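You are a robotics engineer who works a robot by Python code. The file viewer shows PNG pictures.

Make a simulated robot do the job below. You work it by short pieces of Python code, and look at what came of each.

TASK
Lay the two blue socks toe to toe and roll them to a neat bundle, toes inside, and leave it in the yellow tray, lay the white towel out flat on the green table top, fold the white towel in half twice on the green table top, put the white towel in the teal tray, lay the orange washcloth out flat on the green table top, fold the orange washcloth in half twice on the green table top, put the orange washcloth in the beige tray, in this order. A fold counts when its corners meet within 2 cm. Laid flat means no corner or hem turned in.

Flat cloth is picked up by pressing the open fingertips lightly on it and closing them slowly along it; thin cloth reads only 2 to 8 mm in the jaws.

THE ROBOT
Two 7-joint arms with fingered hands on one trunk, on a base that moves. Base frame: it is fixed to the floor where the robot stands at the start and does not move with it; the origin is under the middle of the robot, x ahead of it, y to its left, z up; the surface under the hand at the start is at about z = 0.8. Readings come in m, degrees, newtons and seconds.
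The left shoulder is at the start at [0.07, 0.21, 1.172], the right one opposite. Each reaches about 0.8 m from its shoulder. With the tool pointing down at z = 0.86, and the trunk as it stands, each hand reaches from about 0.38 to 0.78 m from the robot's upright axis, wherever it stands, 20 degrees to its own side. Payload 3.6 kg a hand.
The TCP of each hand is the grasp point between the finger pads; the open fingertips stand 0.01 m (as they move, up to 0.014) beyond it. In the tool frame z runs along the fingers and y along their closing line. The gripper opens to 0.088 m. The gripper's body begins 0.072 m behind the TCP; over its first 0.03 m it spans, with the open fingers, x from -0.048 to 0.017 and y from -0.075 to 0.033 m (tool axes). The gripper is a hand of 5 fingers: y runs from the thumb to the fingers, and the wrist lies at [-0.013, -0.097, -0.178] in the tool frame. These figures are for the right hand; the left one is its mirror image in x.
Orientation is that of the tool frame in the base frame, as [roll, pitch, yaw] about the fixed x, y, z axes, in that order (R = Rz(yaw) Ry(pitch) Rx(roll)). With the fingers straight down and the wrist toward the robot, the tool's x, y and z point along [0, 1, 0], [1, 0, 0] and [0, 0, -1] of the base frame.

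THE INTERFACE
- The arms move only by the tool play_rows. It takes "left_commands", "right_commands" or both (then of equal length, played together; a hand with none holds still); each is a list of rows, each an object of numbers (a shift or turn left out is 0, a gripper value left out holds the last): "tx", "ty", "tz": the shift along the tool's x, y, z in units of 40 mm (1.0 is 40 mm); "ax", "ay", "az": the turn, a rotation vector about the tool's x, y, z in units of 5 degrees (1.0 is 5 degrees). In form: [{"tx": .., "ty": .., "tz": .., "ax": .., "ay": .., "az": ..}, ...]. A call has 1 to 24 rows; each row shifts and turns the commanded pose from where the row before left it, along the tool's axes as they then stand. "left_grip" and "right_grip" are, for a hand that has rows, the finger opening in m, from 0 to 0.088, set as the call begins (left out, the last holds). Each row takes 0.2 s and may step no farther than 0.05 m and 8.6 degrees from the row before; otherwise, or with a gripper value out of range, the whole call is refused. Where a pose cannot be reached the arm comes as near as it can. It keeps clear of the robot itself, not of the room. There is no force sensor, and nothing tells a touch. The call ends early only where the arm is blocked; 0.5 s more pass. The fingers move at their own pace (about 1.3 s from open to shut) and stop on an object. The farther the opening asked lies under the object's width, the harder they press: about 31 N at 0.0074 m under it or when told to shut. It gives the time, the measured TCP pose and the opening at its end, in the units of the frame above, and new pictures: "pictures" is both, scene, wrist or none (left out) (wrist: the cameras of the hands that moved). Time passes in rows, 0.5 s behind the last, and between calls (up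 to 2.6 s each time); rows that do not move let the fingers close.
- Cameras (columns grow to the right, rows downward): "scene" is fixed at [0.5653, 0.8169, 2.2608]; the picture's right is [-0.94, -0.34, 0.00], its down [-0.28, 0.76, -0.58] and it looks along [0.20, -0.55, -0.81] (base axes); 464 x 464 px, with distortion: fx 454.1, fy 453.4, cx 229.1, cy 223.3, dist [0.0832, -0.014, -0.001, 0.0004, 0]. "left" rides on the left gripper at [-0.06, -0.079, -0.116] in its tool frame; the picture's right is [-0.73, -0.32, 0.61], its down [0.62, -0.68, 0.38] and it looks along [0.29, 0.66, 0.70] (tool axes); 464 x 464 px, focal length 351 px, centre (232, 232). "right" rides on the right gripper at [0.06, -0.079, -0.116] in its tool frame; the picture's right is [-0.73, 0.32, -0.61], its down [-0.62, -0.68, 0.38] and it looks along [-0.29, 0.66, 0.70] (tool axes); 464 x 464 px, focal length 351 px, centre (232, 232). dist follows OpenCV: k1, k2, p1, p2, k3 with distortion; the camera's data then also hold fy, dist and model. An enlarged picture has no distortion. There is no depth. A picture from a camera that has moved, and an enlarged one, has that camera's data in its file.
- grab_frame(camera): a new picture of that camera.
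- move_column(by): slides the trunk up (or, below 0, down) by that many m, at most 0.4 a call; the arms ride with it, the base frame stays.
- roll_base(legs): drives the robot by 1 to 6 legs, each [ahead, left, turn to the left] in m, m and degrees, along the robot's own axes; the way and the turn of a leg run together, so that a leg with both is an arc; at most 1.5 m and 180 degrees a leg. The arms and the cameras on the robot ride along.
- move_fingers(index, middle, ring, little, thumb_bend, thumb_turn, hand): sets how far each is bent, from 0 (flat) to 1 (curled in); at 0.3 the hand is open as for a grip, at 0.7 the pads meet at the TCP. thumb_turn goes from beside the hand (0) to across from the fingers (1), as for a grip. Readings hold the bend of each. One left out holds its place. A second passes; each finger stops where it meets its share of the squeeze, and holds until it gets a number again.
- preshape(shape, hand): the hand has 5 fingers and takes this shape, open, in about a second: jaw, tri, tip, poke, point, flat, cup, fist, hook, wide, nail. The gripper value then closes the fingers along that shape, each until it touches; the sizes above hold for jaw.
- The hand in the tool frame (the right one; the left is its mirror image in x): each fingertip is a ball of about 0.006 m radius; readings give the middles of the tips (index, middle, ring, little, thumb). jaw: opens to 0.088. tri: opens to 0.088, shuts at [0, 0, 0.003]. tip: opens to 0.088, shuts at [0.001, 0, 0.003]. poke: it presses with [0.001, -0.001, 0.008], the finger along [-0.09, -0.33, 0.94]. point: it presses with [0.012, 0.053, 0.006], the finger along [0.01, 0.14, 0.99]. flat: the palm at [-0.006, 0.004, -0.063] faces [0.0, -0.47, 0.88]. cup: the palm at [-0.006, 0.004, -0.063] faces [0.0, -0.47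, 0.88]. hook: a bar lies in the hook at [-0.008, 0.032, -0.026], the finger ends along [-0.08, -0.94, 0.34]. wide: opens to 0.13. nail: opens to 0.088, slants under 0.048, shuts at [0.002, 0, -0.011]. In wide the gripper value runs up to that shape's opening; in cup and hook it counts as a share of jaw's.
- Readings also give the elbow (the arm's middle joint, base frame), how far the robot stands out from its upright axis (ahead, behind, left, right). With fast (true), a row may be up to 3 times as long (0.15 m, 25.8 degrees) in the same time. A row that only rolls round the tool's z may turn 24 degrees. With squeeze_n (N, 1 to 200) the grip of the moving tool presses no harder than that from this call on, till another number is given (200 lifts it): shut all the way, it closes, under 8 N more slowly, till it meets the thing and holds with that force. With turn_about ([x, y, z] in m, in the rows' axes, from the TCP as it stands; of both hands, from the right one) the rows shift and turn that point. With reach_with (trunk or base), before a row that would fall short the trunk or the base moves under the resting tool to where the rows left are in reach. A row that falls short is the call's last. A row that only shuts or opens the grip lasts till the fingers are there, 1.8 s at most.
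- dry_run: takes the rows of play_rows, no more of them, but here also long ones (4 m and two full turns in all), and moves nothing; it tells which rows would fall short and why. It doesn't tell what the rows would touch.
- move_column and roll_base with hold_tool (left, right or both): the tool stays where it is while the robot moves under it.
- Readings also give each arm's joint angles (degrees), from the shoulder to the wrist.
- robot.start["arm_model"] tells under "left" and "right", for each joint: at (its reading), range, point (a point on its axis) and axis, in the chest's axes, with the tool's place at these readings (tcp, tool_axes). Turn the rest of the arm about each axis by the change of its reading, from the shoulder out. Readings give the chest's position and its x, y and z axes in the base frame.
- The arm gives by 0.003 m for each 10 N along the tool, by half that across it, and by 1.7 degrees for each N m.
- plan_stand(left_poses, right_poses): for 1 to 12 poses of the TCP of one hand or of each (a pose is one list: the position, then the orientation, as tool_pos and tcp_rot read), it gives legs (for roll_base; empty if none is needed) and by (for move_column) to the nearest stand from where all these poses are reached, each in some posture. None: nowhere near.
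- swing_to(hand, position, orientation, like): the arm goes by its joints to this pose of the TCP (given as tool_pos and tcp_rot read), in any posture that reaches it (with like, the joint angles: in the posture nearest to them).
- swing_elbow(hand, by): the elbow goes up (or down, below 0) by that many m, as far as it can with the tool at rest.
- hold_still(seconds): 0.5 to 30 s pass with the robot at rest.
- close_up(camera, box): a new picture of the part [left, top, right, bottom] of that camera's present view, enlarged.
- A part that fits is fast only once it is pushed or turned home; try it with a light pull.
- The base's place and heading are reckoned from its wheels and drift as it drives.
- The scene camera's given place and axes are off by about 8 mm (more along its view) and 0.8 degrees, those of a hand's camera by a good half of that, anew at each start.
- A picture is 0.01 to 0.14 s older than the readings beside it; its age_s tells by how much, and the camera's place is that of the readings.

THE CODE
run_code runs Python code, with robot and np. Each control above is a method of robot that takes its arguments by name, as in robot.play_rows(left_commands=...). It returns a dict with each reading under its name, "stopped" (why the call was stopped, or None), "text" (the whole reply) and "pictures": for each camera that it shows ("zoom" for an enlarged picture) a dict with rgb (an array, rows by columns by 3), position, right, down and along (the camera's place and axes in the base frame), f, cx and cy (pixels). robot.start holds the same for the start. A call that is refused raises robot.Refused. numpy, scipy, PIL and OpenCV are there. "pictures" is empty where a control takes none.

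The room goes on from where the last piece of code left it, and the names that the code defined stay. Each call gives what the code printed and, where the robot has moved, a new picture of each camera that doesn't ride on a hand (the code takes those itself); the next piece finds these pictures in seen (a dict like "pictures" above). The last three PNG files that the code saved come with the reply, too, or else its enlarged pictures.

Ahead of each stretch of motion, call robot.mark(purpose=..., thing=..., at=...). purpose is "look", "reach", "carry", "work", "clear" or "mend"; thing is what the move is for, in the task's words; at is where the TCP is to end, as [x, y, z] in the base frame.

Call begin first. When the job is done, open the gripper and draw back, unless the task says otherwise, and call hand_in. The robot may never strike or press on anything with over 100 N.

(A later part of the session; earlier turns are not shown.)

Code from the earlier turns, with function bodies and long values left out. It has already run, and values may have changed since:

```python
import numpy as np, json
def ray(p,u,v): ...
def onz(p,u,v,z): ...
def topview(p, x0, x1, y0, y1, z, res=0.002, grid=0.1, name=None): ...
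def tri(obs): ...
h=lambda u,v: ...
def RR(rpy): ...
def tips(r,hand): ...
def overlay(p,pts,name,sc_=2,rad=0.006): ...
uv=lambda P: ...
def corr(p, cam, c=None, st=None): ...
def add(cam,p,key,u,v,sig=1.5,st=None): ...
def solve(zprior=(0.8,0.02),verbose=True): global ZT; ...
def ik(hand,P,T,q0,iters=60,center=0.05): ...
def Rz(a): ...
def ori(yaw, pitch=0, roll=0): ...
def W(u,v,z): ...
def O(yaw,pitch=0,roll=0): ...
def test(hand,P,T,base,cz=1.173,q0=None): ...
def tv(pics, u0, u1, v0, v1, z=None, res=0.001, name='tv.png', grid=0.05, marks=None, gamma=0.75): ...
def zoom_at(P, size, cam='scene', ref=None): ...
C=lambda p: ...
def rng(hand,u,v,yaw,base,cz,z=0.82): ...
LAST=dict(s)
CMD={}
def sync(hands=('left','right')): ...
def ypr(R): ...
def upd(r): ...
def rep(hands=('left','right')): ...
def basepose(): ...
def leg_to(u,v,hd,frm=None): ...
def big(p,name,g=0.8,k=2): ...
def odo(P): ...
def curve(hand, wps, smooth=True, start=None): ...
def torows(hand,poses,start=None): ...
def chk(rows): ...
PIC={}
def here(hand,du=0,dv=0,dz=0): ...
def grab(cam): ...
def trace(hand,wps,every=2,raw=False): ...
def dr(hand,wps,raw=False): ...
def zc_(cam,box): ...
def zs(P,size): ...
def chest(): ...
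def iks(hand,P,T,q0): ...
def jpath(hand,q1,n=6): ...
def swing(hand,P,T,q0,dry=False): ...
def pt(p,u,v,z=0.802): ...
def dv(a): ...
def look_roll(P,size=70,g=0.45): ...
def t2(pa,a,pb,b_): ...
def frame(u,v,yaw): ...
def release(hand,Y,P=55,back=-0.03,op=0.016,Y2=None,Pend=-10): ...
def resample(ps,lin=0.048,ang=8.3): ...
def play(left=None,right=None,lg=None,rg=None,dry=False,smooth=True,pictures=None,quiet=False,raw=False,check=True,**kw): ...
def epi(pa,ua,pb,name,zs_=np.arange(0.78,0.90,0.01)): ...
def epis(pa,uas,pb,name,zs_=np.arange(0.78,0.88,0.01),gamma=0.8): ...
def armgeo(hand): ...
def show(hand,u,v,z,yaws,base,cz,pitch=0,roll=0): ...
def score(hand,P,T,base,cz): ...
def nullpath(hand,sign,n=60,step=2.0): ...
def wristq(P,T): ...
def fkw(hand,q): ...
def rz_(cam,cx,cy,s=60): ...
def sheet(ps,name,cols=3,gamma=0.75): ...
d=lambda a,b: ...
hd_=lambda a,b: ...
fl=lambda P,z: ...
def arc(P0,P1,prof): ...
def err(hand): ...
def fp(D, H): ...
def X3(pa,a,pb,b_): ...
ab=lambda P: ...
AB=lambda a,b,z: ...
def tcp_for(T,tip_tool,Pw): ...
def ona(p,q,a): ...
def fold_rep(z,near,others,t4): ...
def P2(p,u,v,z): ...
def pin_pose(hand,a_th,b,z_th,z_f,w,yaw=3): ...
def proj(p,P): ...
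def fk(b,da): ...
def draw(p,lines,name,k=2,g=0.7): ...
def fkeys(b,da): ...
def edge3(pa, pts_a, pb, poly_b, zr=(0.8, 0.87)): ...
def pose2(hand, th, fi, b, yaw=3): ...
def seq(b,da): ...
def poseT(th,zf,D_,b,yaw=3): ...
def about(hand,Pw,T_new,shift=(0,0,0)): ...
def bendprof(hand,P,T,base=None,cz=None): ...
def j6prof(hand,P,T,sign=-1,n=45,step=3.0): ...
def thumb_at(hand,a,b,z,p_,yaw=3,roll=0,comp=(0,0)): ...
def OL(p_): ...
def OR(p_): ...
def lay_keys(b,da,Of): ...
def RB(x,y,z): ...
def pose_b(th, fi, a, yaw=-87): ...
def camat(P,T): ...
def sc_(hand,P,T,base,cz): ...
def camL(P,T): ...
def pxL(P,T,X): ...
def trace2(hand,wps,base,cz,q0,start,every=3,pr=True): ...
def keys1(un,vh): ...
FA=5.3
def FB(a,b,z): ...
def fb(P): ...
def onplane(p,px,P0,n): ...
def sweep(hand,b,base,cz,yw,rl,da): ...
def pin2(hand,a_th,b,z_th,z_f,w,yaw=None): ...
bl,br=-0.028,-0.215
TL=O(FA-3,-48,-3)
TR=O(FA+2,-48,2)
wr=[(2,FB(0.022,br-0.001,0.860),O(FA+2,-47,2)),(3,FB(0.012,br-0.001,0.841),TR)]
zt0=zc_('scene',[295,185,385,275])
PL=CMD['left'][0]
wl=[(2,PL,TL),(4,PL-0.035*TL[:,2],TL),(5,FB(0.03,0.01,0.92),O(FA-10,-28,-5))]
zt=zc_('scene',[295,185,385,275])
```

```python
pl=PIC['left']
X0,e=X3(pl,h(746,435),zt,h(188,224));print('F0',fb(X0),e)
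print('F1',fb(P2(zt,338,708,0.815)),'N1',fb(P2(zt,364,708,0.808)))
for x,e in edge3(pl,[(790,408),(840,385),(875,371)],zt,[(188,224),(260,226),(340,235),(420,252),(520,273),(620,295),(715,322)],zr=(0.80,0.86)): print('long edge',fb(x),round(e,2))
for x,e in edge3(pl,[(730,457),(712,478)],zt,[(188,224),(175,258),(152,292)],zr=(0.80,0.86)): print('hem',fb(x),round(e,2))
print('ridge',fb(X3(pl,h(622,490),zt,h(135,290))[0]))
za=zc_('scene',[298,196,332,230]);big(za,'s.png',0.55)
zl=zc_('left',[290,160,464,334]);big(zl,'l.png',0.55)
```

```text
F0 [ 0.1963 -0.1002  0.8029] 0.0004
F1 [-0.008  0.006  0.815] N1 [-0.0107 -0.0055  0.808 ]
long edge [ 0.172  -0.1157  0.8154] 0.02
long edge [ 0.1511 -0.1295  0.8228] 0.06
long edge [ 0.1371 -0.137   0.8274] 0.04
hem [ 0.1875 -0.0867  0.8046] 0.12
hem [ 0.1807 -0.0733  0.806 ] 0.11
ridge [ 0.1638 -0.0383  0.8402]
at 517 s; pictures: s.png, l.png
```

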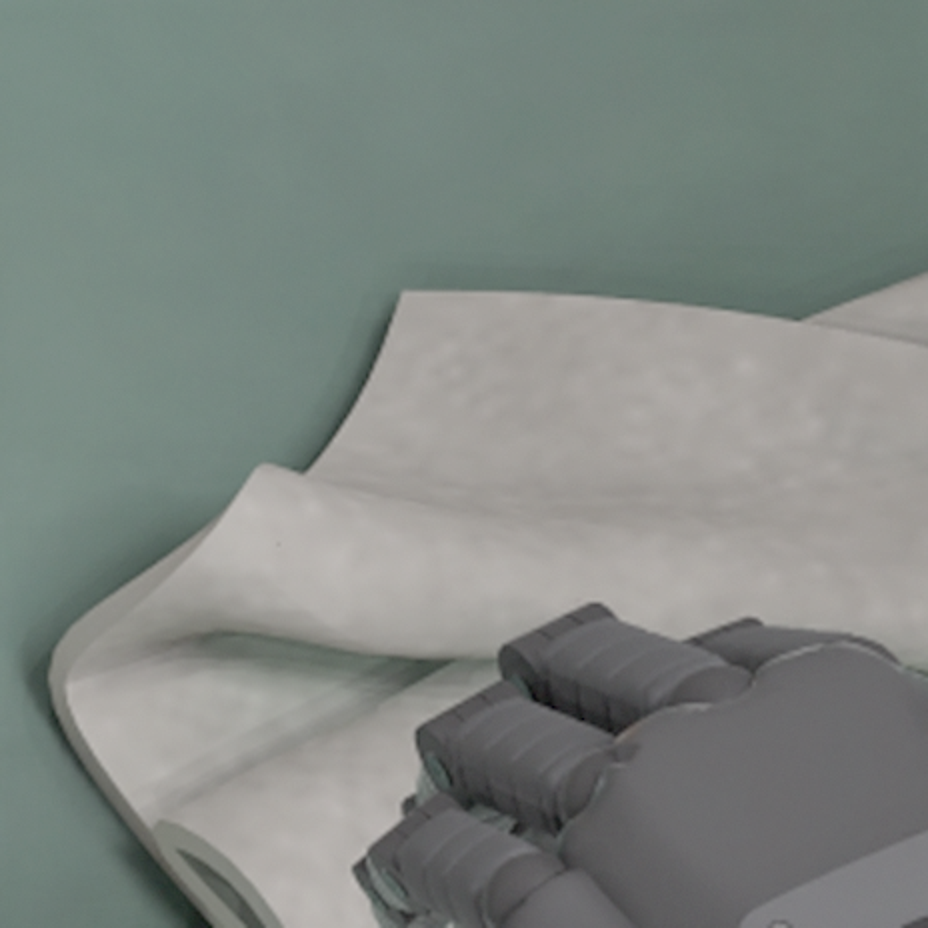

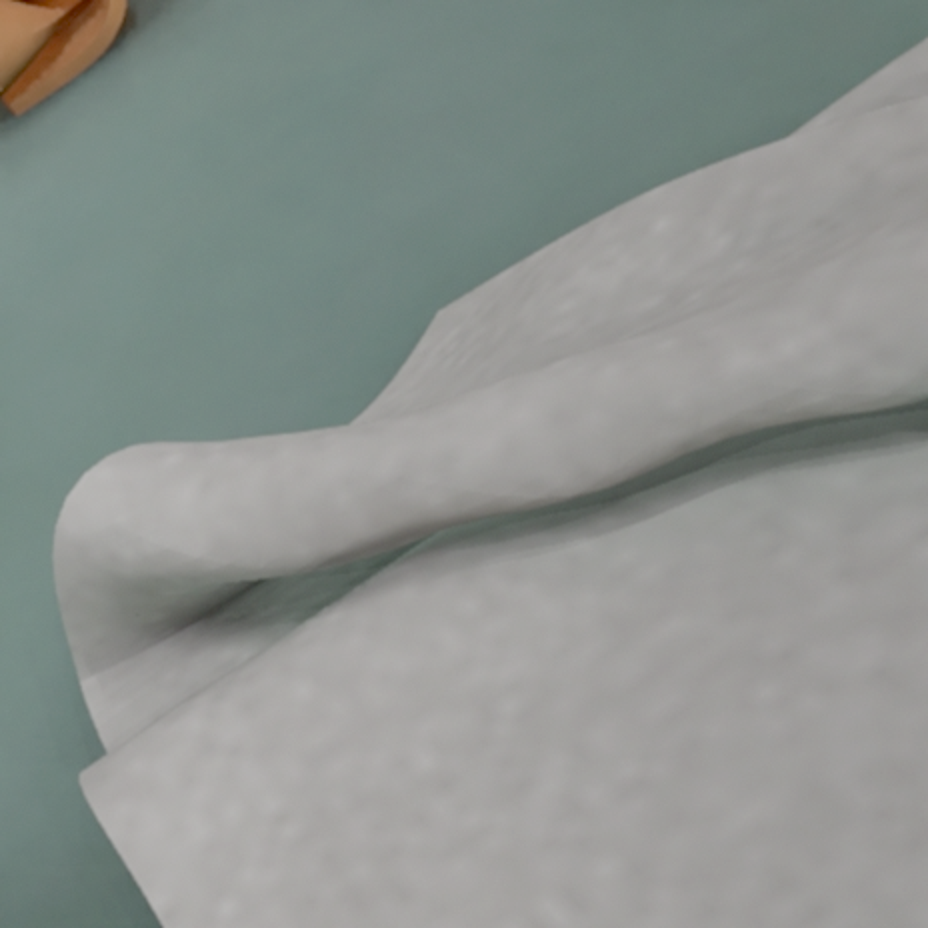

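```python
F0=np.array([0.1963,-0.1002]);e1=np.array([-0.84,-0.54]);nn=np.array([0.54,-0.84])
def EF(s,n,z): q=F0+s*e1+n*nn;return FB(q[0],q[1],z)
def ef(P): q=fb(P);x=q[:2]-F0;return np.array([x@e1,x@nn,q[2]]).round(4)
YW=FA-57;TF=O(YW,15)
wl=[(6,FB(0.12,-0.05,0.91),O(-28,-4,-2)),(6,EF(0.029,-0.008,0.85),TF)]
trace('left',wl+[(3,EF(0.029,-0.009,0.8135),TF)],every=3)
r=play(left=wl,lg=0.032,pictures='wrist')
pl=grab('left');big(pl,'l.png',0.6);zt=zc_('scene',[290,180,350,240]);big(zt,'s.png',0.6)
print([ef(t).tolist() for t in tips(LAST,'left')])
```

```text
3 [ 29.  50. -63. 125.   6. -55.  58.] 0.0 0.0 elb [0.316 0.538 1.073] wr [0.479 0.295 1.06 ]
6 [ 48.  42. -72. 110.  36. -54.  38.] 0.0 0.0 elb [0.389 0.513 1.099] wr [0.564 0.28  1.08 ]
9 [ 59.  30. -81.  91.  53. -54.  19.] 0.0 0.0 elb [0.448 0.461 1.116] wr [0.634 0.239 1.072]
12 [ 63.  17. -87.  70.  68. -55.  -3.] 0.0 0.0 elb [0.481 0.398 1.123] wr [0.685 0.203 1.047]
15 [ 60.  15. -87.  64.  68. -51.  -6.] 0.0 0.0 elb [0.476 0.385 1.106] wr [0.685 0.203 1.01 ]
t 519.9 stopped None base [0.167 0.093 4.9  ] chest z 1.2583
  left [0.7056 0.155  0.8491] [-51.9  15.2  -0.2] err mm [ 0.6 -2.5 -0.9] w 0.0319 q [59, 17, -80, 70, 64, -59, -5] elb [0.474 0.398 1.108] bend [0.56, 0.56, 0.55, 0.55, 0.56, 1.0] tipz [0.8402 0.8406 0.8433 0.8518 0.853 ]
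[[0.035, 0.014, 0.8402], [0.0214, 0.0141, 0.8406], [0.0057, 0.0164, 0.8433], [-0.0065, 0.0202, 0.8518], [0.0307, -0.0284, 0.853]]
at 520 s; pictures: scene, l.png, s.png
```

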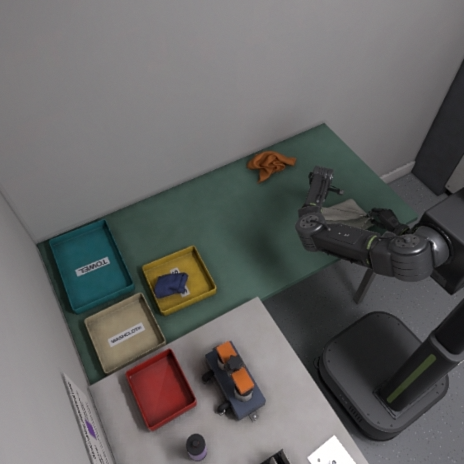

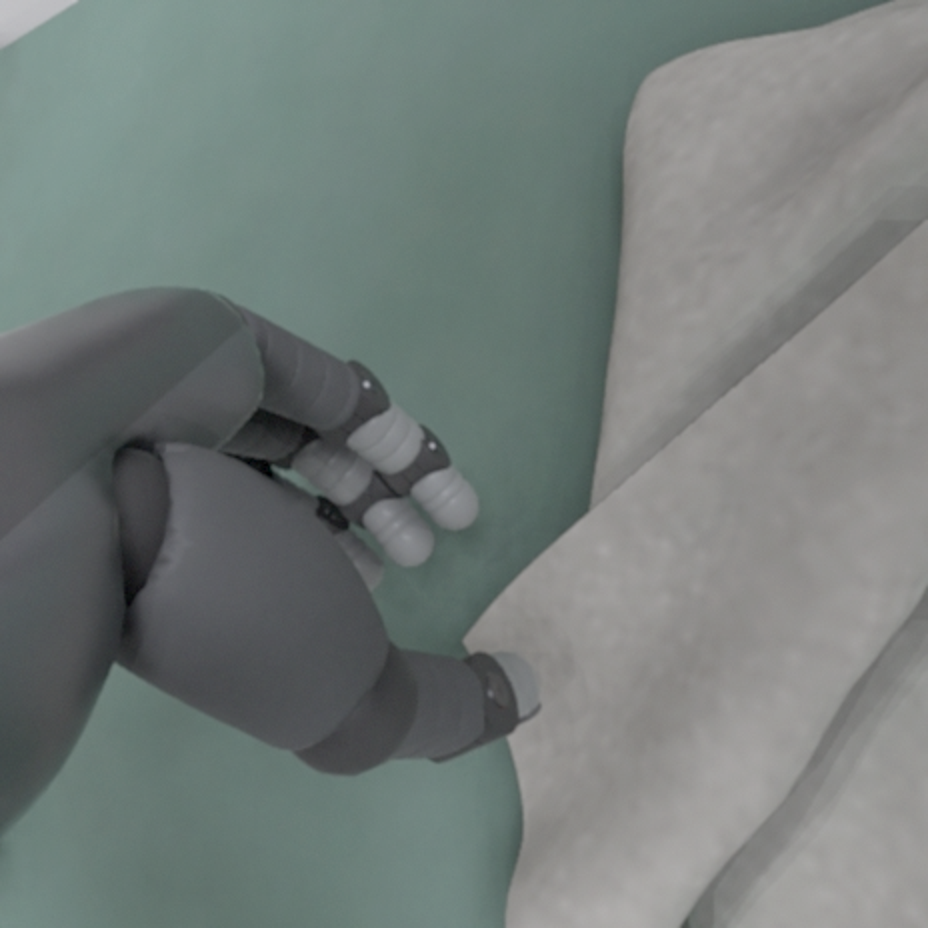

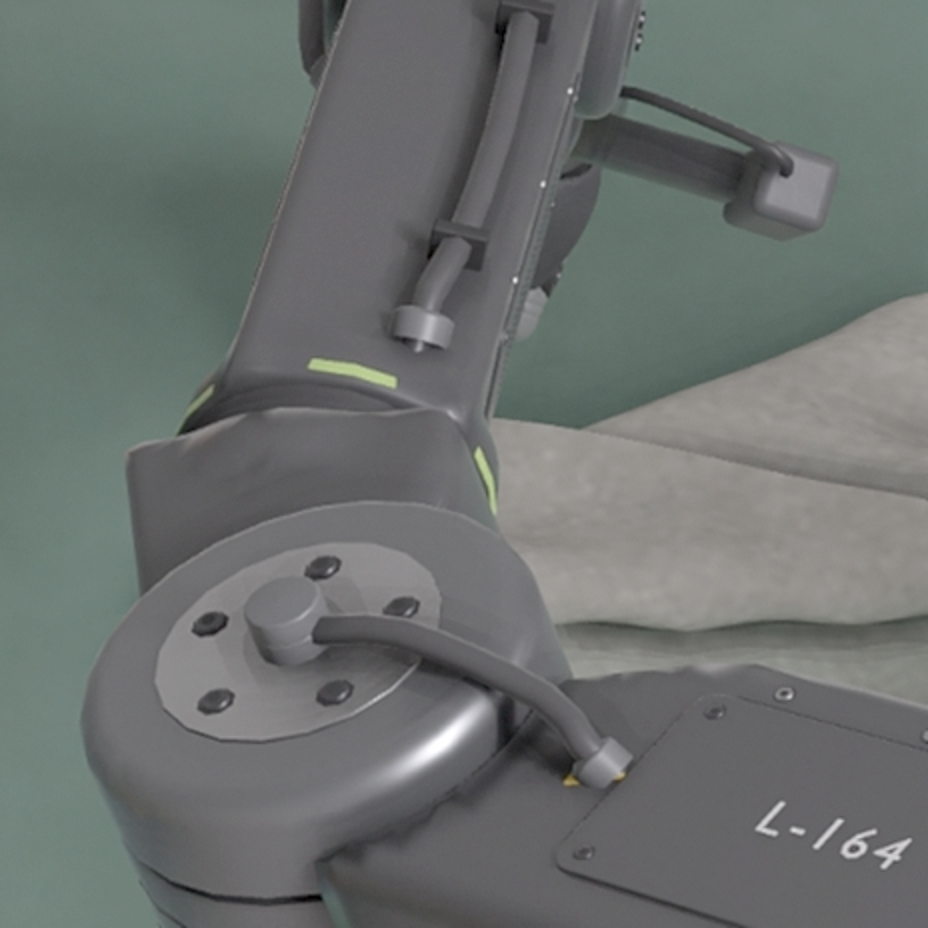

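```python
pl0=zl
print('F0',ef(P2(pl,463,640,0.8045)))
X,e=X3(pl,h(463,640),zl,h(438,312));print('F0 tri',ef(X),e)
for x,e in edge3(pl,[(490,605),(520,572),(555,542),(590,513),(640,470)],zl,[(438,312),(520,262),(600,218),(690,173),(790,137),(860,118),(927,100)],zr=(0.80,0.85)): print('edge',ef(x),round(e,2))
print('bulge',[ef(P2(pl,*p,0.812)) for p in [(591,505),(603,420),(612,340)]])
```

```text
F0 [ 2.100e-03 -6.000e-04  8.045e-01]
F0 tri [ 5.000e-04 -5.000e-04  8.027e-01] 0.0008
edge [0.0161 0.0013 0.8088] 0.05
edge [0.03   0.0018 0.8138] 0.18
edge [4.360e-02 7.000e-04 8.192e-01] 0.01
edge [ 5.560e-02 -3.000e-04  8.236e-01] 0.19
edge [ 7.100e-02 -5.000e-04  8.268e-01] 0.19
bulge [array([0.0545, 0.005 , 0.812 ]), array([0.0695, 0.0207, 0.812 ]), array([0.0835, 0.0365, 0.812 ])]
at 520 s; pictures: none, as the robot has not moved
```

```python
robot.mark(purpose='mend',thing='white towel',at=EF(0.028,-0.017,0.814).tolist())
r=play(left=[(3,EF(0.028,-0.010,0.820),TF),(2,EF(0.028,-0.011,0.8145),TF),(2,EF(0.028,-0.017,0.8142),TF)],quiet=True)
print([ef(t).tolist() for t in tips(LAST,'left')])
a=zc_('left',[160,200,320,360])
r=play(left=[(7,EF(0.028,-0.017,0.8135),TF)],lg=0,squeeze_n=10)
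print([ef(t).tolist() for t in tips(LAST,'left')])
b=zc_('left',[160,200,320,360]);sheet([a,b],'z.png',cols=2,gamma=0.6)
```

```text
[[0.0334, 0.0074, 0.8054], [0.0204, 0.0053, 0.8067], [0.0046, 0.0076, 0.8095], [-0.0074, 0.0113, 0.818], [0.0292, -0.0364, 0.8195]]
t 523.8 stopped None base [0.167 0.093 4.9  ] chest z 1.2573
  left [0.7009 0.1638 0.8133] [-51.8  15.2  -0.1] err mm [ 0.7 -1.4 -0.2] w 0.0002 q [56, 16, -80, 66, 63, -55, -7] elb [0.467 0.392 1.094] bend [0.7, 0.71, 0.72, 0.72, 0.7, 1.0] tipz [0.8087 0.8094 0.8128 0.823  0.8122]
[[0.0343, -0.013, 0.8087], [0.0197, -0.0141, 0.8094], [0.0061, -0.0165, 0.8128], [-0.0078, -0.013, 0.823], [0.0282, -0.0235, 0.8122]]
at 524 s; pictures: scene, z.png
```

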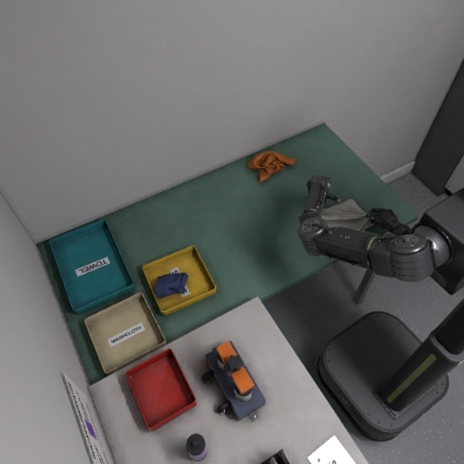

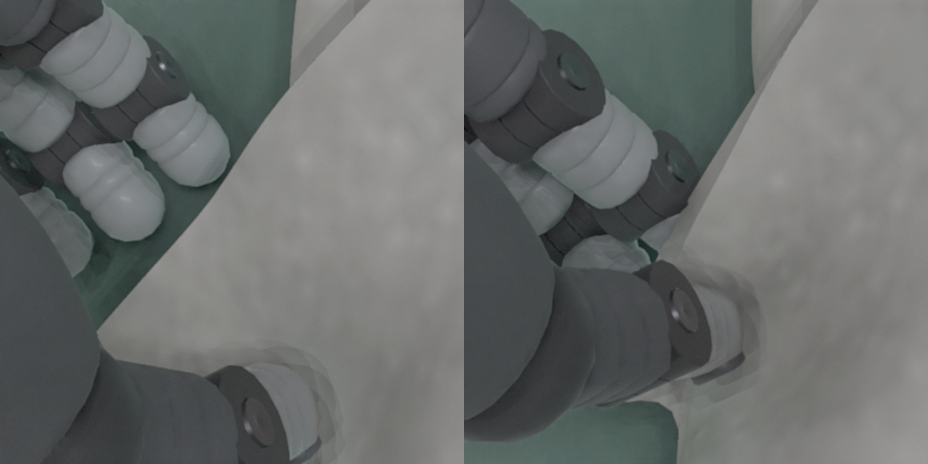

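```python
print(fb(CMD['left'][0]),fb(CMD['right'][0]),np.linalg.norm(CMD['left'][0]-CMD['right'][0]))
wl=[(1,here('left',0,0,0.001),TF),(4,FB(0.145,-0.105,0.872),O(-44,2)),(4,FB(0.102,-0.069,0.903),O(-26,-16,-1)),(4,FB(0.060,-0.044,0.888),O(-8,-33,-3)),(3,FB(0.034,-0.033,0.868),O(FA-3,-44,-3))]
trace('left',wl,every=4)
robot.mark(purpose='work',thing='white towel',at=FB(0.016,-0.03,0.84).tolist())
r=play(left=wl,lg=0,squeeze_n=14,pictures='wrist')
zt=zc_('scene',[295,185,385,275]);big(zt,'s.png',0.6);big(PIC['left'],'l.png',0.6);big(grab('right'),'r.png',0.6)
```

```text
[ 0.1636 -0.101   0.8135] [ 0.012 -0.216  0.841] 0.19223582288428978
4 [ 56.  26. -80.  85.  55. -50.   9.] 0.0 0.0 elb [0.449 0.44  1.1  ] wr [0.641 0.226 1.044]
8 [ 43.  40. -72. 111.  23. -48.  42.] 0.0 0.0 elb [0.379 0.502 1.078] wr [0.542 0.26  1.055]
12 [ 14.  42. -59. 122. -25. -50.  69.] 0.0 0.0 elb [0.273 0.501 1.022] wr [0.439 0.261 1.002]
16 [ -9.  30. -50. 115. -71. -51.  92.] 0.0 0.0 elb [0.179 0.443 0.982] wr [0.371 0.229 0.928]
t 527.6 stopped None base [0.167 0.093 4.9  ] chest z 1.2574
  left [0.5652 0.2201 0.8672] [  2.2 -43.8  -2.9] err mm [ 0.3 -0.9 -0.8] w 0.0002 q [-7, 32, -54, 115, -70, -54, 94] elb [0.191 0.454 0.987] bend [0.71, 0.7, 0.72, 0.72, 0.7, 1.0] tipz [0.8656 0.8657 0.8637 0.8725 0.8614]
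at 528 s; pictures: scene, s.png, l.png, r.png
```

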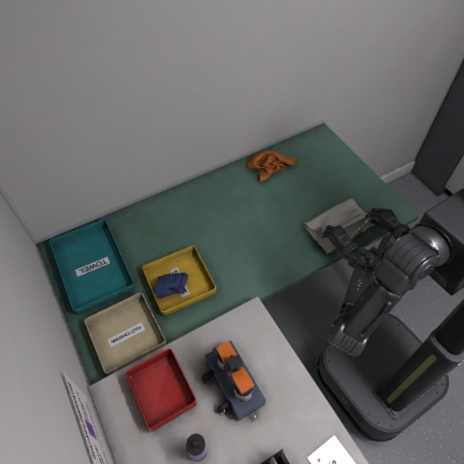

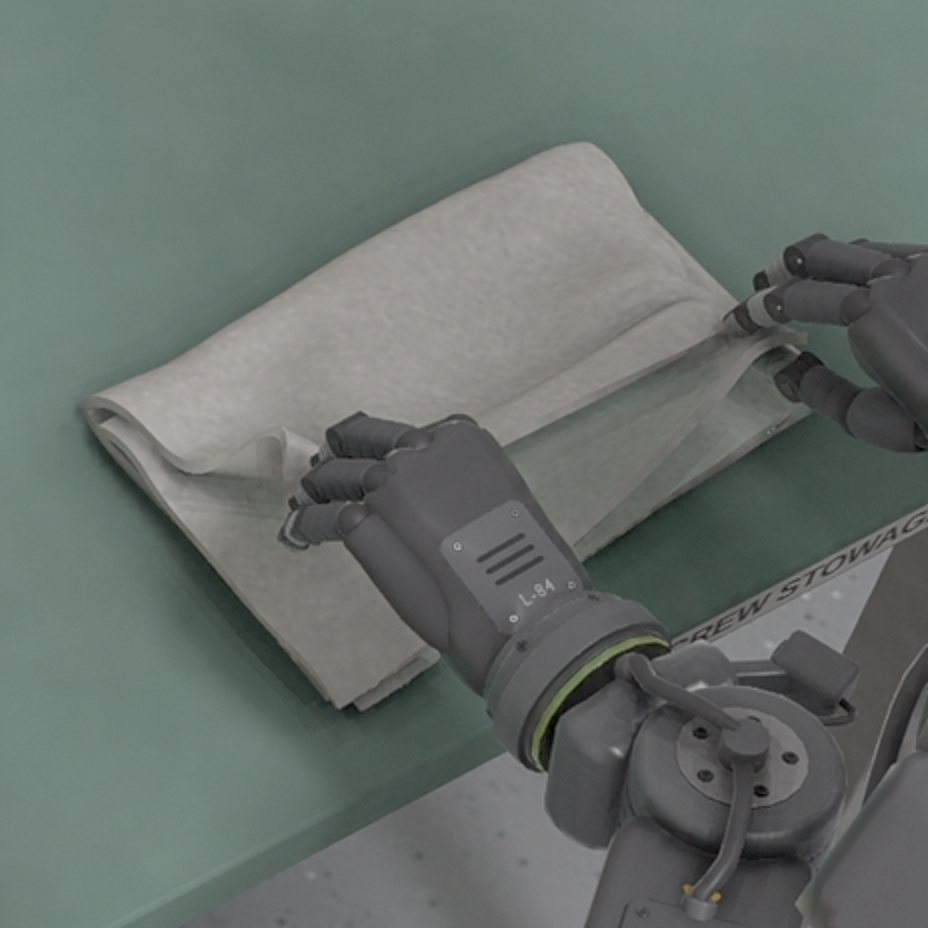

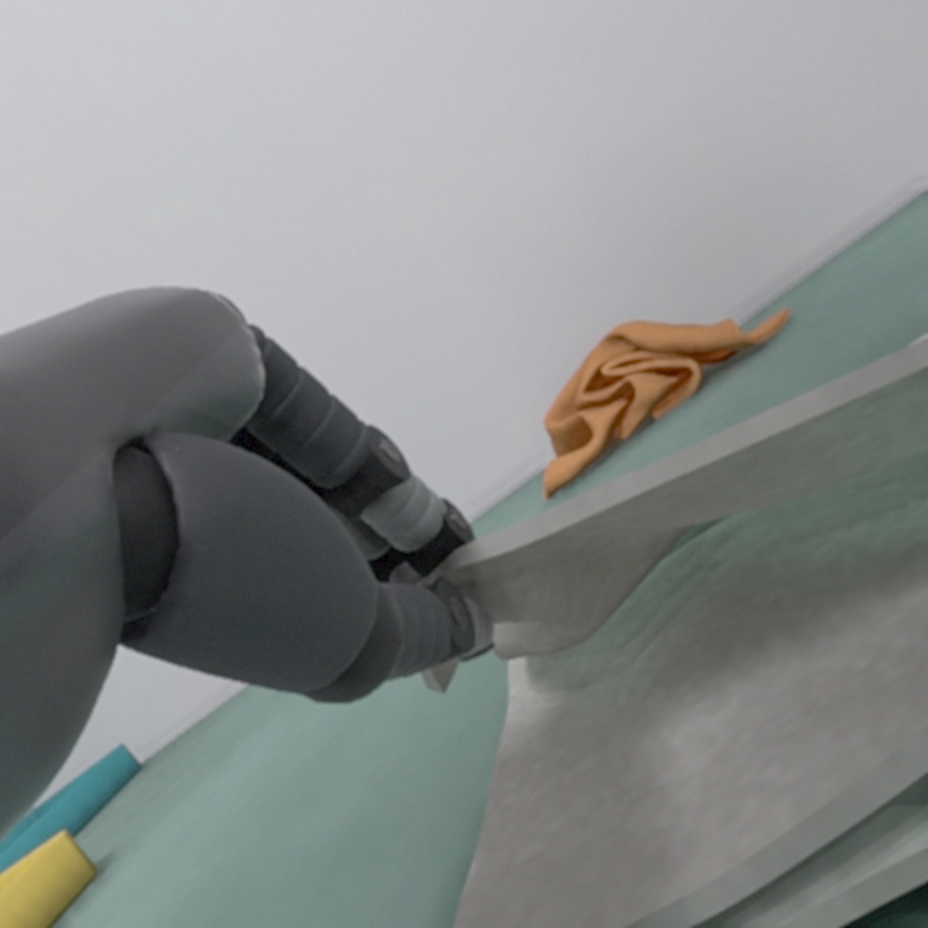

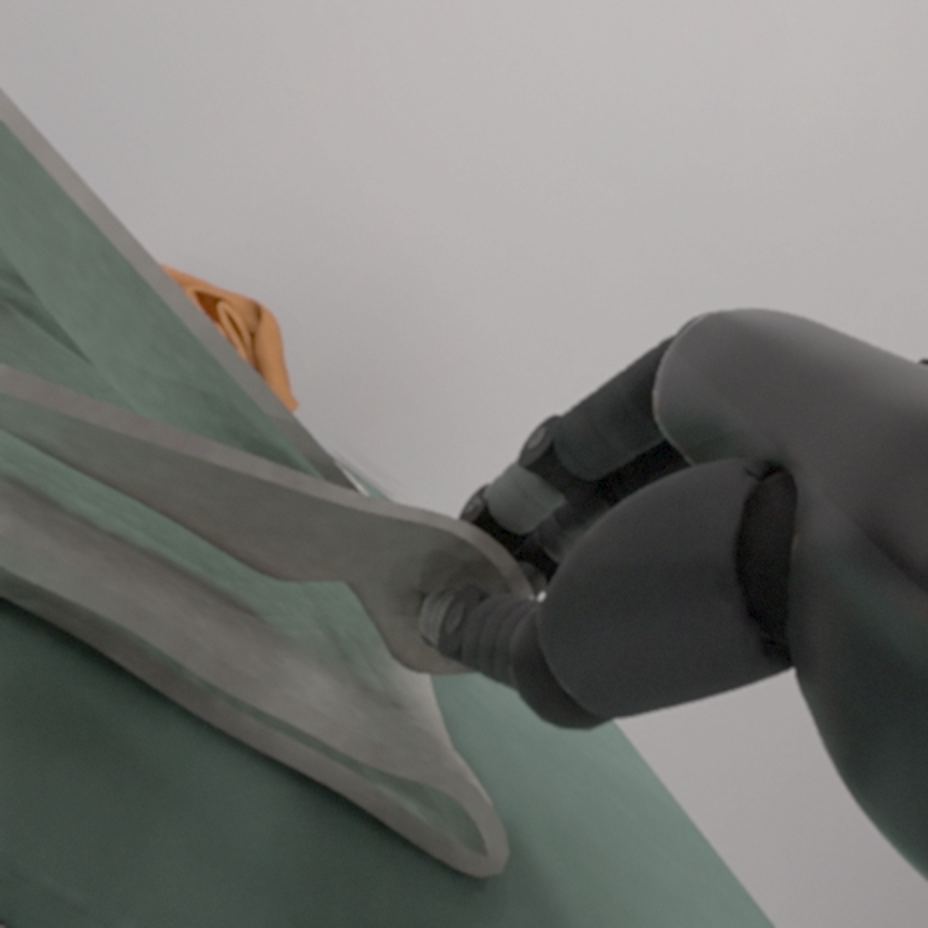

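```python
for nm,u,v,z in [('F1',338,708,0.815),('N1',364,708,0.808),('outer fold L',86,403,0.816),('R fold',588,141,0.825),('mid fold',340,256,0.82),('q fold',180,355,0.82)]:
    print(nm,fb(P2(zt,u,v,z)))
za=zc_('scene',[300,215,340,258]);big(za,'s.png',0.55)
zl=zc_('left',[190,250,310,370]);big(zl,'l.png',0.5)
print([fb(t).tolist() for t in tips(LAST,'left')])
```

```text
F1 [-0.008  0.006  0.815]
N1 [-0.0107 -0.0055  0.808 ]
outer fold L [ 0.1465 -0.0051  0.816 ]
R fold [ 0.1279 -0.24    0.825 ]
mid fold [ 0.1427 -0.1269  0.82  ]
q fold [ 0.1417 -0.0462  0.82  ]
[[0.0379, -0.0371, 0.8656], [0.0399, -0.0269, 0.8657], [0.0345, -0.0101, 0.8637], [0.029, 0.0028, 0.8725], [0.0316, -0.0313, 0.8614]]
at 528 s; pictures: s.png, l.png
```

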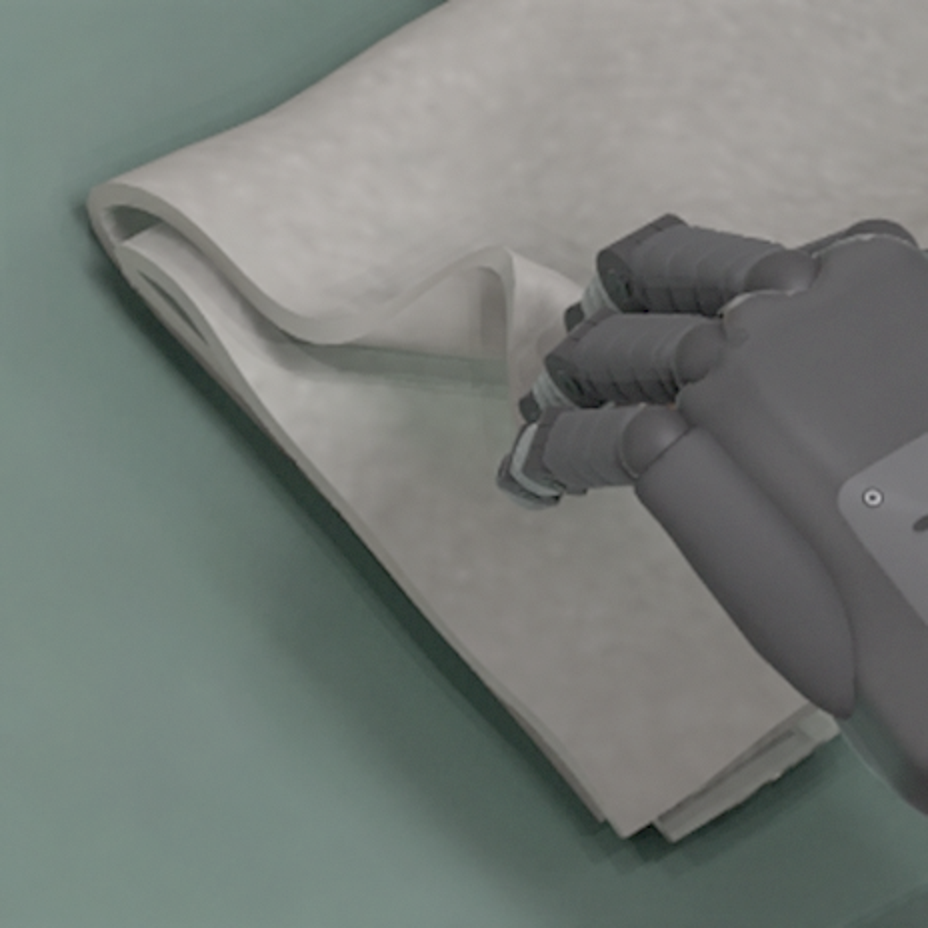

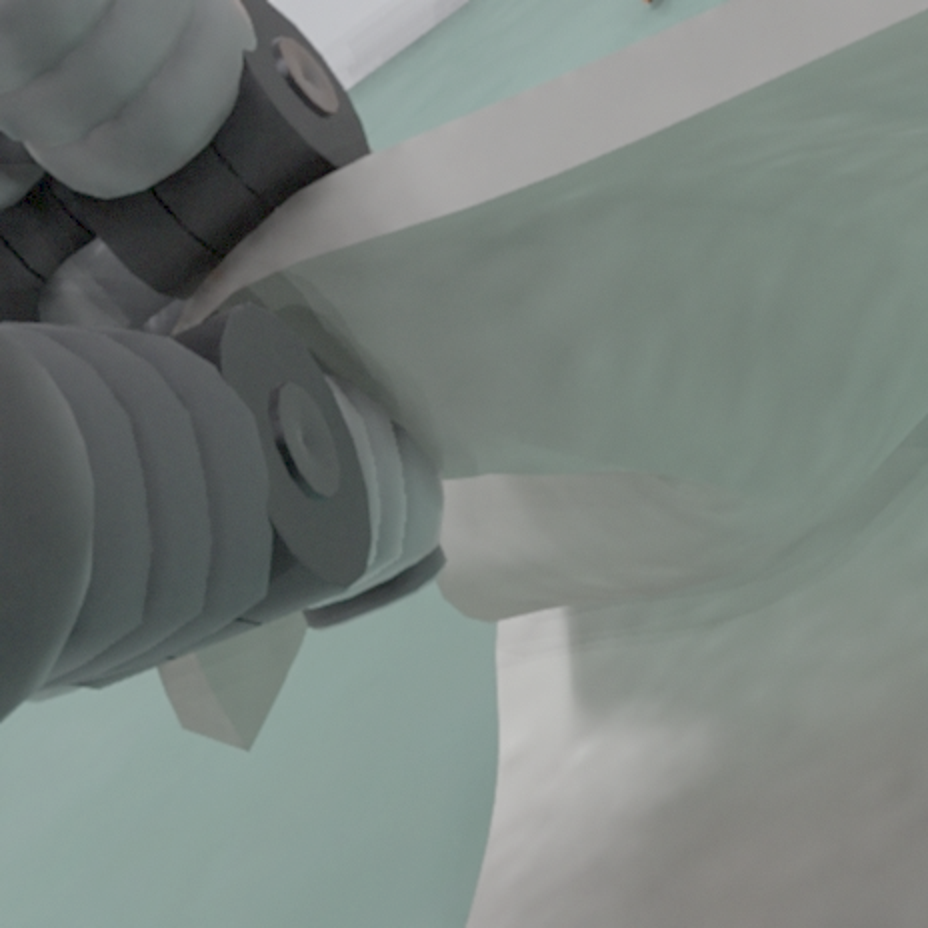

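```python
wl=[(3,FB(0.019,-0.029,0.859),O(FA-2,-47,-3)),(3,FB(0.011,-0.028,0.842),O(FA-2,-48,-3))]
r=play(left=wl,pictures='wrist')
zt=zc_('scene',[295,185,385,275]);big(zt,'s.png',0.6);big(PIC['left'],'l.png',0.6);za=zc_('scene',[300,215,340,258]);big(za,'z.png',0.55)
```

```text
t 529.3 stopped None base [0.167 0.093 4.9  ] chest z 1.2574
  left [0.5405 0.2227 0.8434] [  3.3 -47.9  -2.8] err mm [-1.1 -1.1  1.4] w 0.0002 q [-10, 32, -56, 108, -84, -57, 106] elb [0.176 0.45  0.989] bend [0.71, 0.7, 0.72, 0.72, 0.7, 1.0] tipz [0.8421 0.8423 0.8399 0.8483 0.8373]
at 529 s; pictures: scene, s.png, l.png, z.png
```

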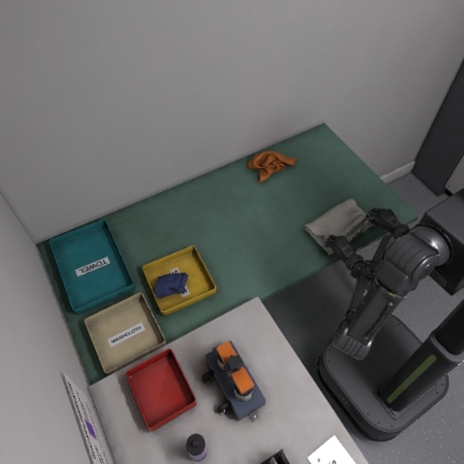

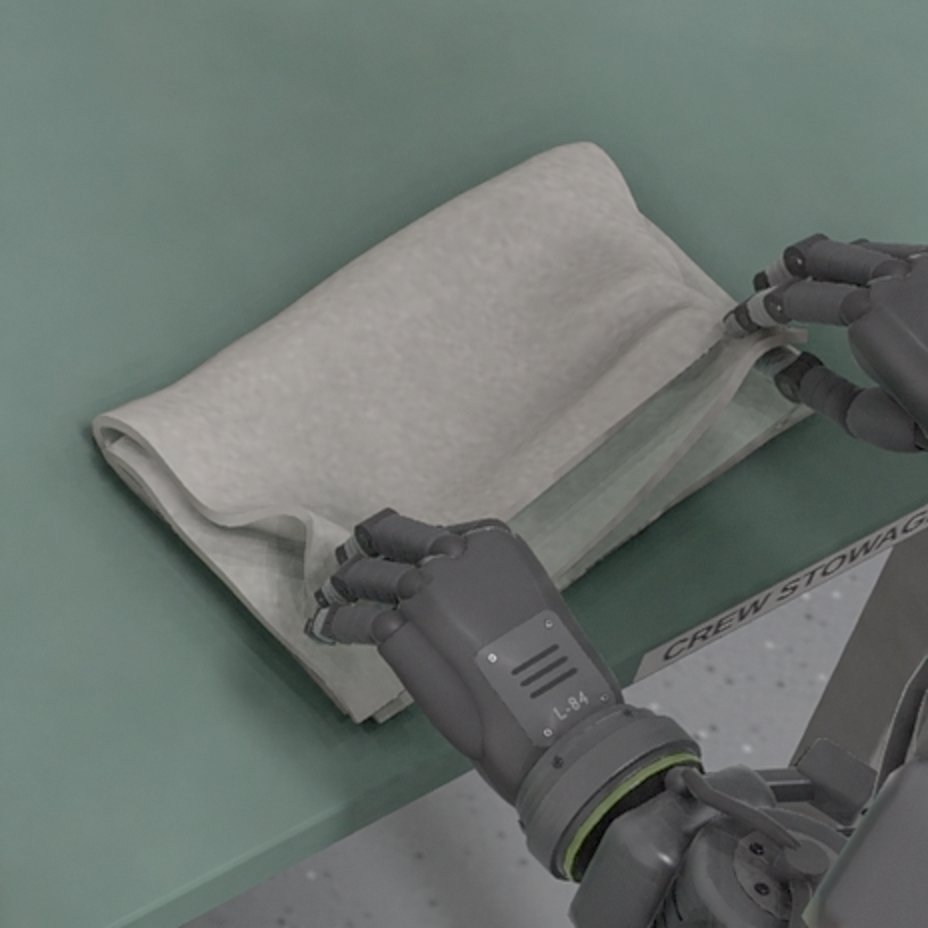

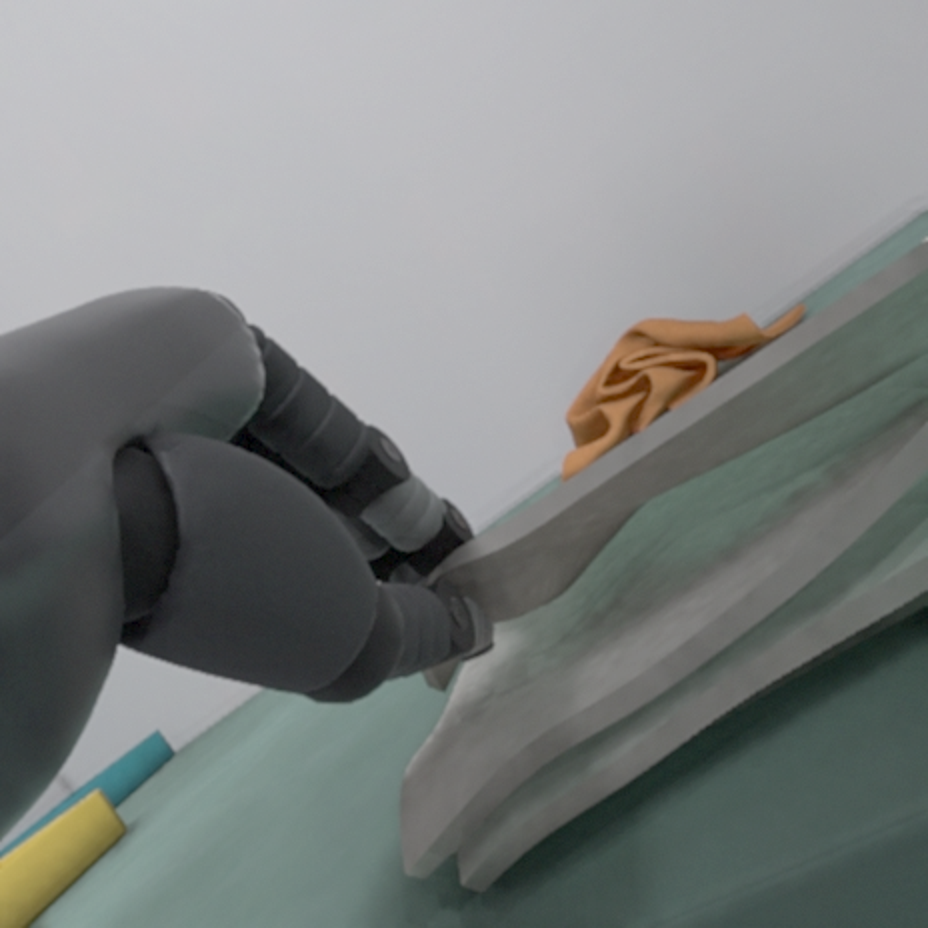

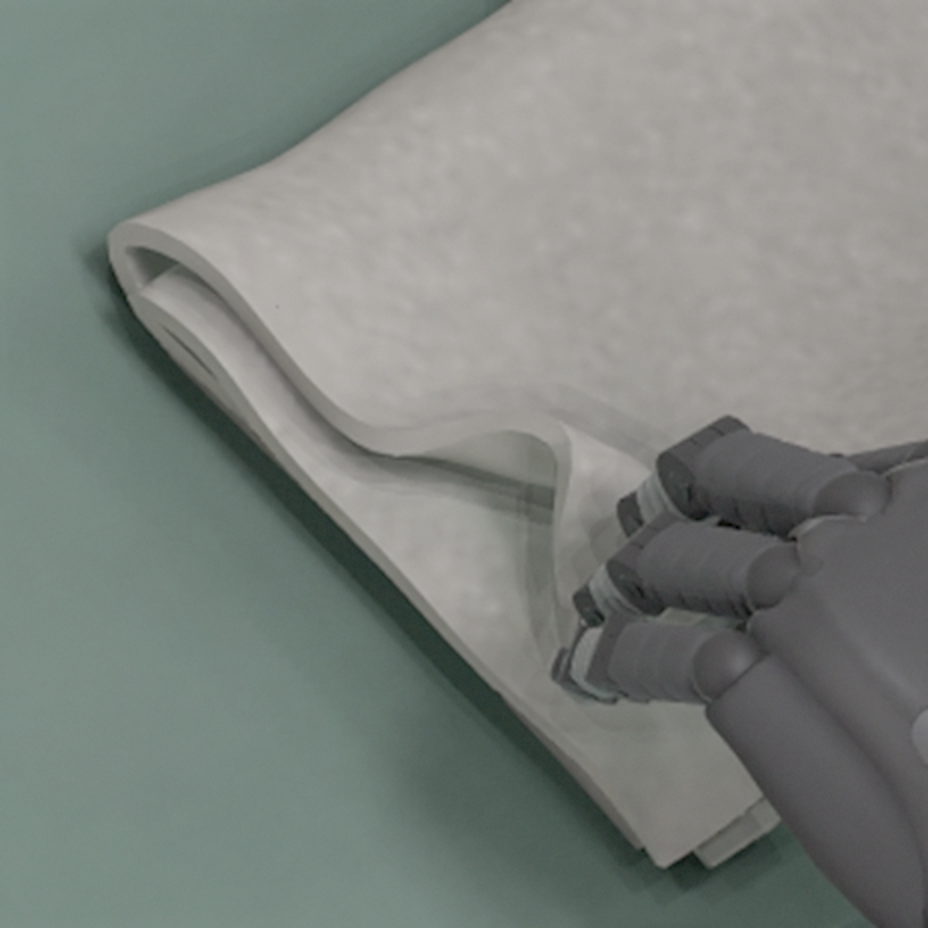

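```python
for nm,u,v,z in [('N0',640,850,0.801),('F1',662,866,0.814),('N1',710,868,0.807),('outer fold L',109,248,0.815),('inner',140,297,0.815)]:
    print(nm,fb(P2(za,u,v,z)))
pl=PIC['left']
print('F1',fb(X3(pl,h(415,872),za,h(662,864))[0]),'N1',fb(X3(pl,h(473,886),za,h(710,864))[0]))
print('F0 ray',[fb(P2(pl,437,686,z)) for z in (0.826,0.829,0.832)])
print('edge',[fb(P2(pl,*p,0.843)) for p in [(480,555),(650,452),(900,272)]])
```

```text
N0 [-0.0069 -0.0021  0.801 ]
F1 [-0.0162  0.004   0.814 ]
N1 [-0.0186 -0.0063  0.807 ]
outer fold L [ 1.368e-01 -5.000e-04  8.150e-01]
inner [0.1254 0.0018 0.815 ]
F1 [-0.0143  0.0009  0.8075] N1 [-0.0169 -0.009   0.8016]
F0 ray [array([ 0.0151, -0.0096,  0.826 ]), array([ 0.0028, -0.016 ,  0.829 ]), array([-0.0095, -0.0224,  0.832 ])]
edge [array([ 0.0233, -0.0335,  0.843 ]), array([-8.00e-04, -7.79e-02,  8.43e-01]), array([ 4.000e-04, -1.258e-01,  8.430e-01])]
at 529 s; pictures: none, as the robot has not moved
```

```python
wl=[(3,FB(0.034,-0.036,0.882),O(FA-3,-45,-3)),(3,FB(0.038,-0.042,0.907),O(FA-3,-42,-3))]
r=play(left=wl,pictures='wrist')
za=zc_('scene',[297,210,345,258]);big(za,'z.png',0.55);big(PIC['left'],'l.png',0.6)
```

```text
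t 531.0 stopped None base [0.167 0.093 4.9  ] chest z 1.2576
  left [0.569  0.2128 0.9061] [  2.2 -41.9  -2.8] err mm [-0.7  0.5 -0.9] w 0.0002 q [-5, 32, -53, 123, -60, -57, 82] elb [0.197 0.454 0.987] bend [0.71, 0.7, 0.72, 0.72, 0.7, 1.0] tipz [0.9044 0.9045 0.9027 0.9117 0.9   ]
at 531 s; pictures: scene, z.png, l.png
```

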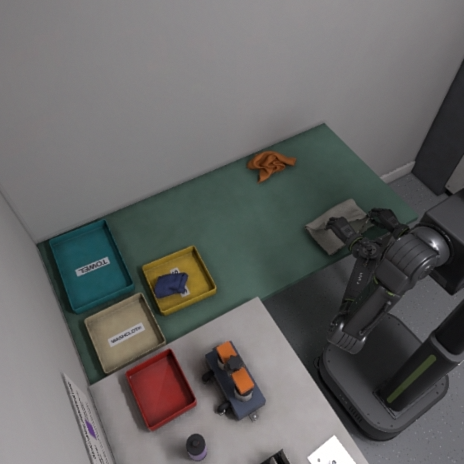

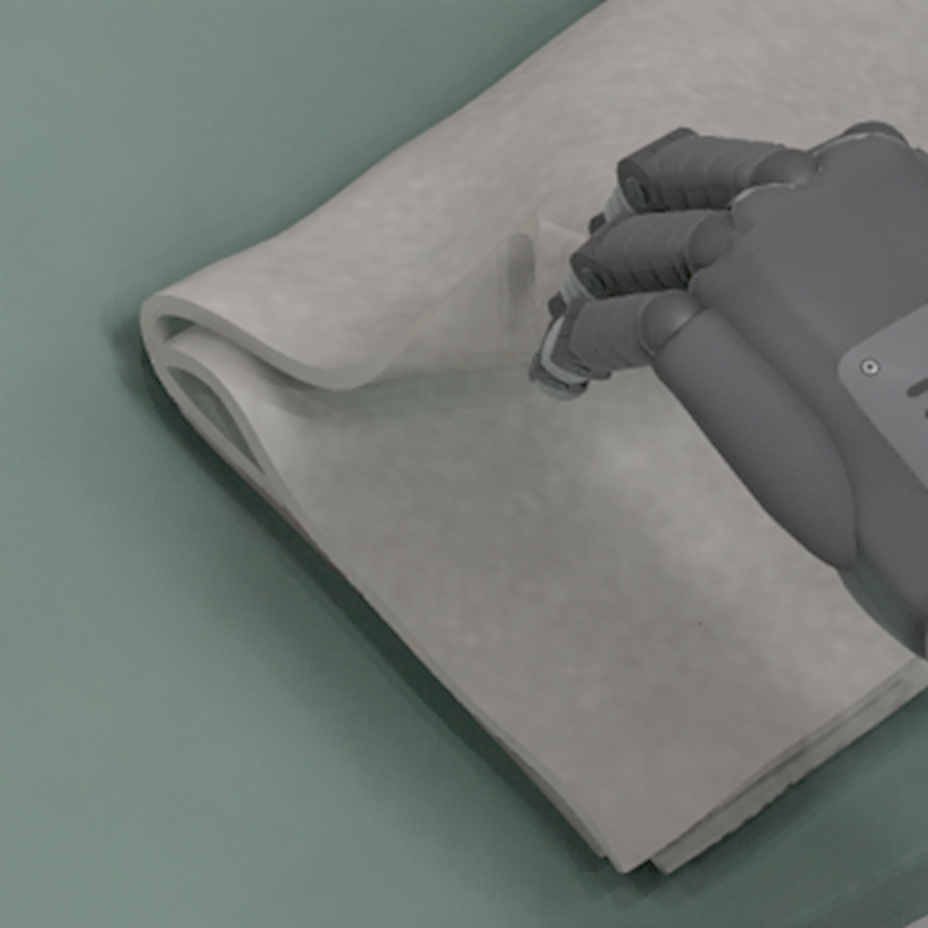

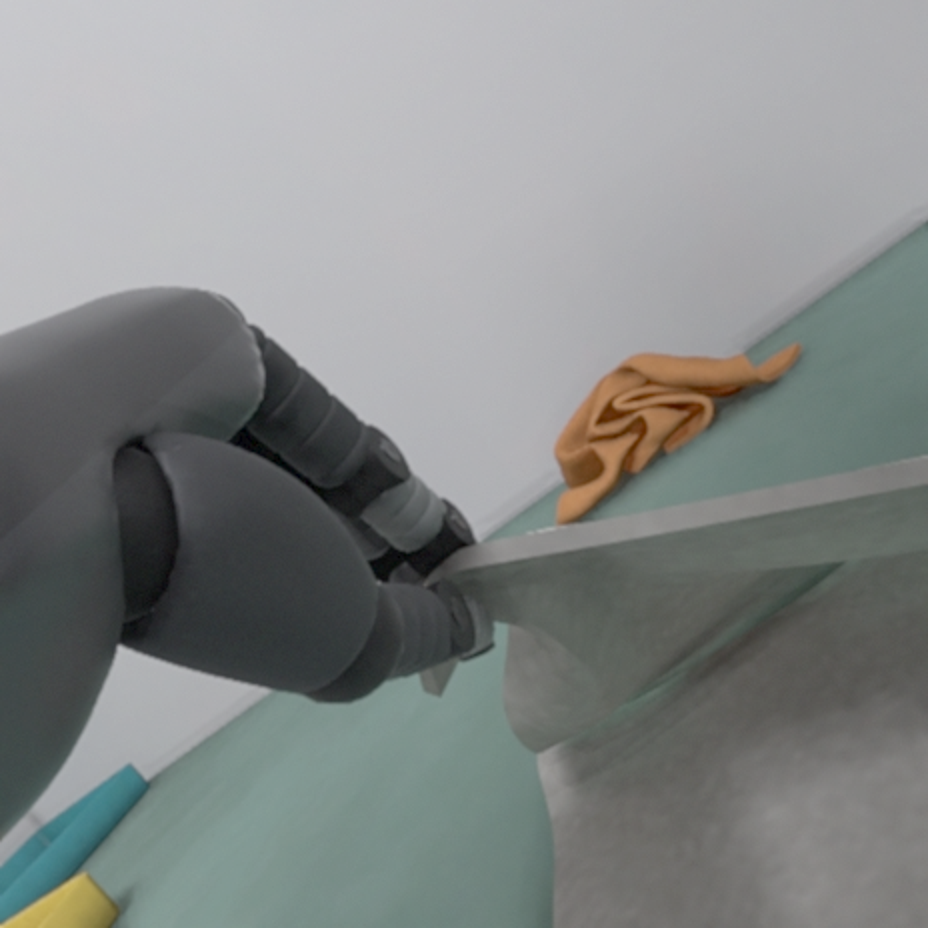

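```python
for nm,u,v,z in [('N0',601,856,0.801),('F1',622,870,0.814),('N1',668,872,0.807),('outer fold L',140,320,0.82),('inner',162,350,0.818)]:
    print(nm,fb(P2(za,u,v,z)))
wl=[(3,FB(0.018,-0.034,0.880),O(FA-2,-45,-3)),(3,FB(0.004,-0.030,0.845),O(FA-2,-48,-3))]
r=play(left=wl,pictures='wrist')
za=zc_('scene',[297,212,345,260]);big(za,'z.png',0.55);big(PIC['left'],'l.png',0.6)
```

```text
N0 [-0.0063 -0.0022  0.801 ]
F1 [-0.0157  0.0038  0.814 ]
N1 [-0.0185 -0.007   0.807 ]
outer fold L [1.326e-01 3.000e-04 8.200e-01]
inner [1.254e-01 3.000e-04 8.180e-01]
t 532.8 stopped None base [0.167 0.093 4.9  ] chest z 1.2576
  left [0.5344 0.2206 0.8449] [  3.3 -47.7  -2.9] err mm [-0.3 -0.6 -0.1] w 0.0002 q [-11, 31, -56, 109, -84, -57, 105] elb [0.17  0.443 0.986] bend [0.71, 0.7, 0.72, 0.72, 0.7, 1.0] tipz [0.8436 0.8438 0.8413 0.8497 0.8386]
at 533 s; pictures: scene, z.png, l.png
```

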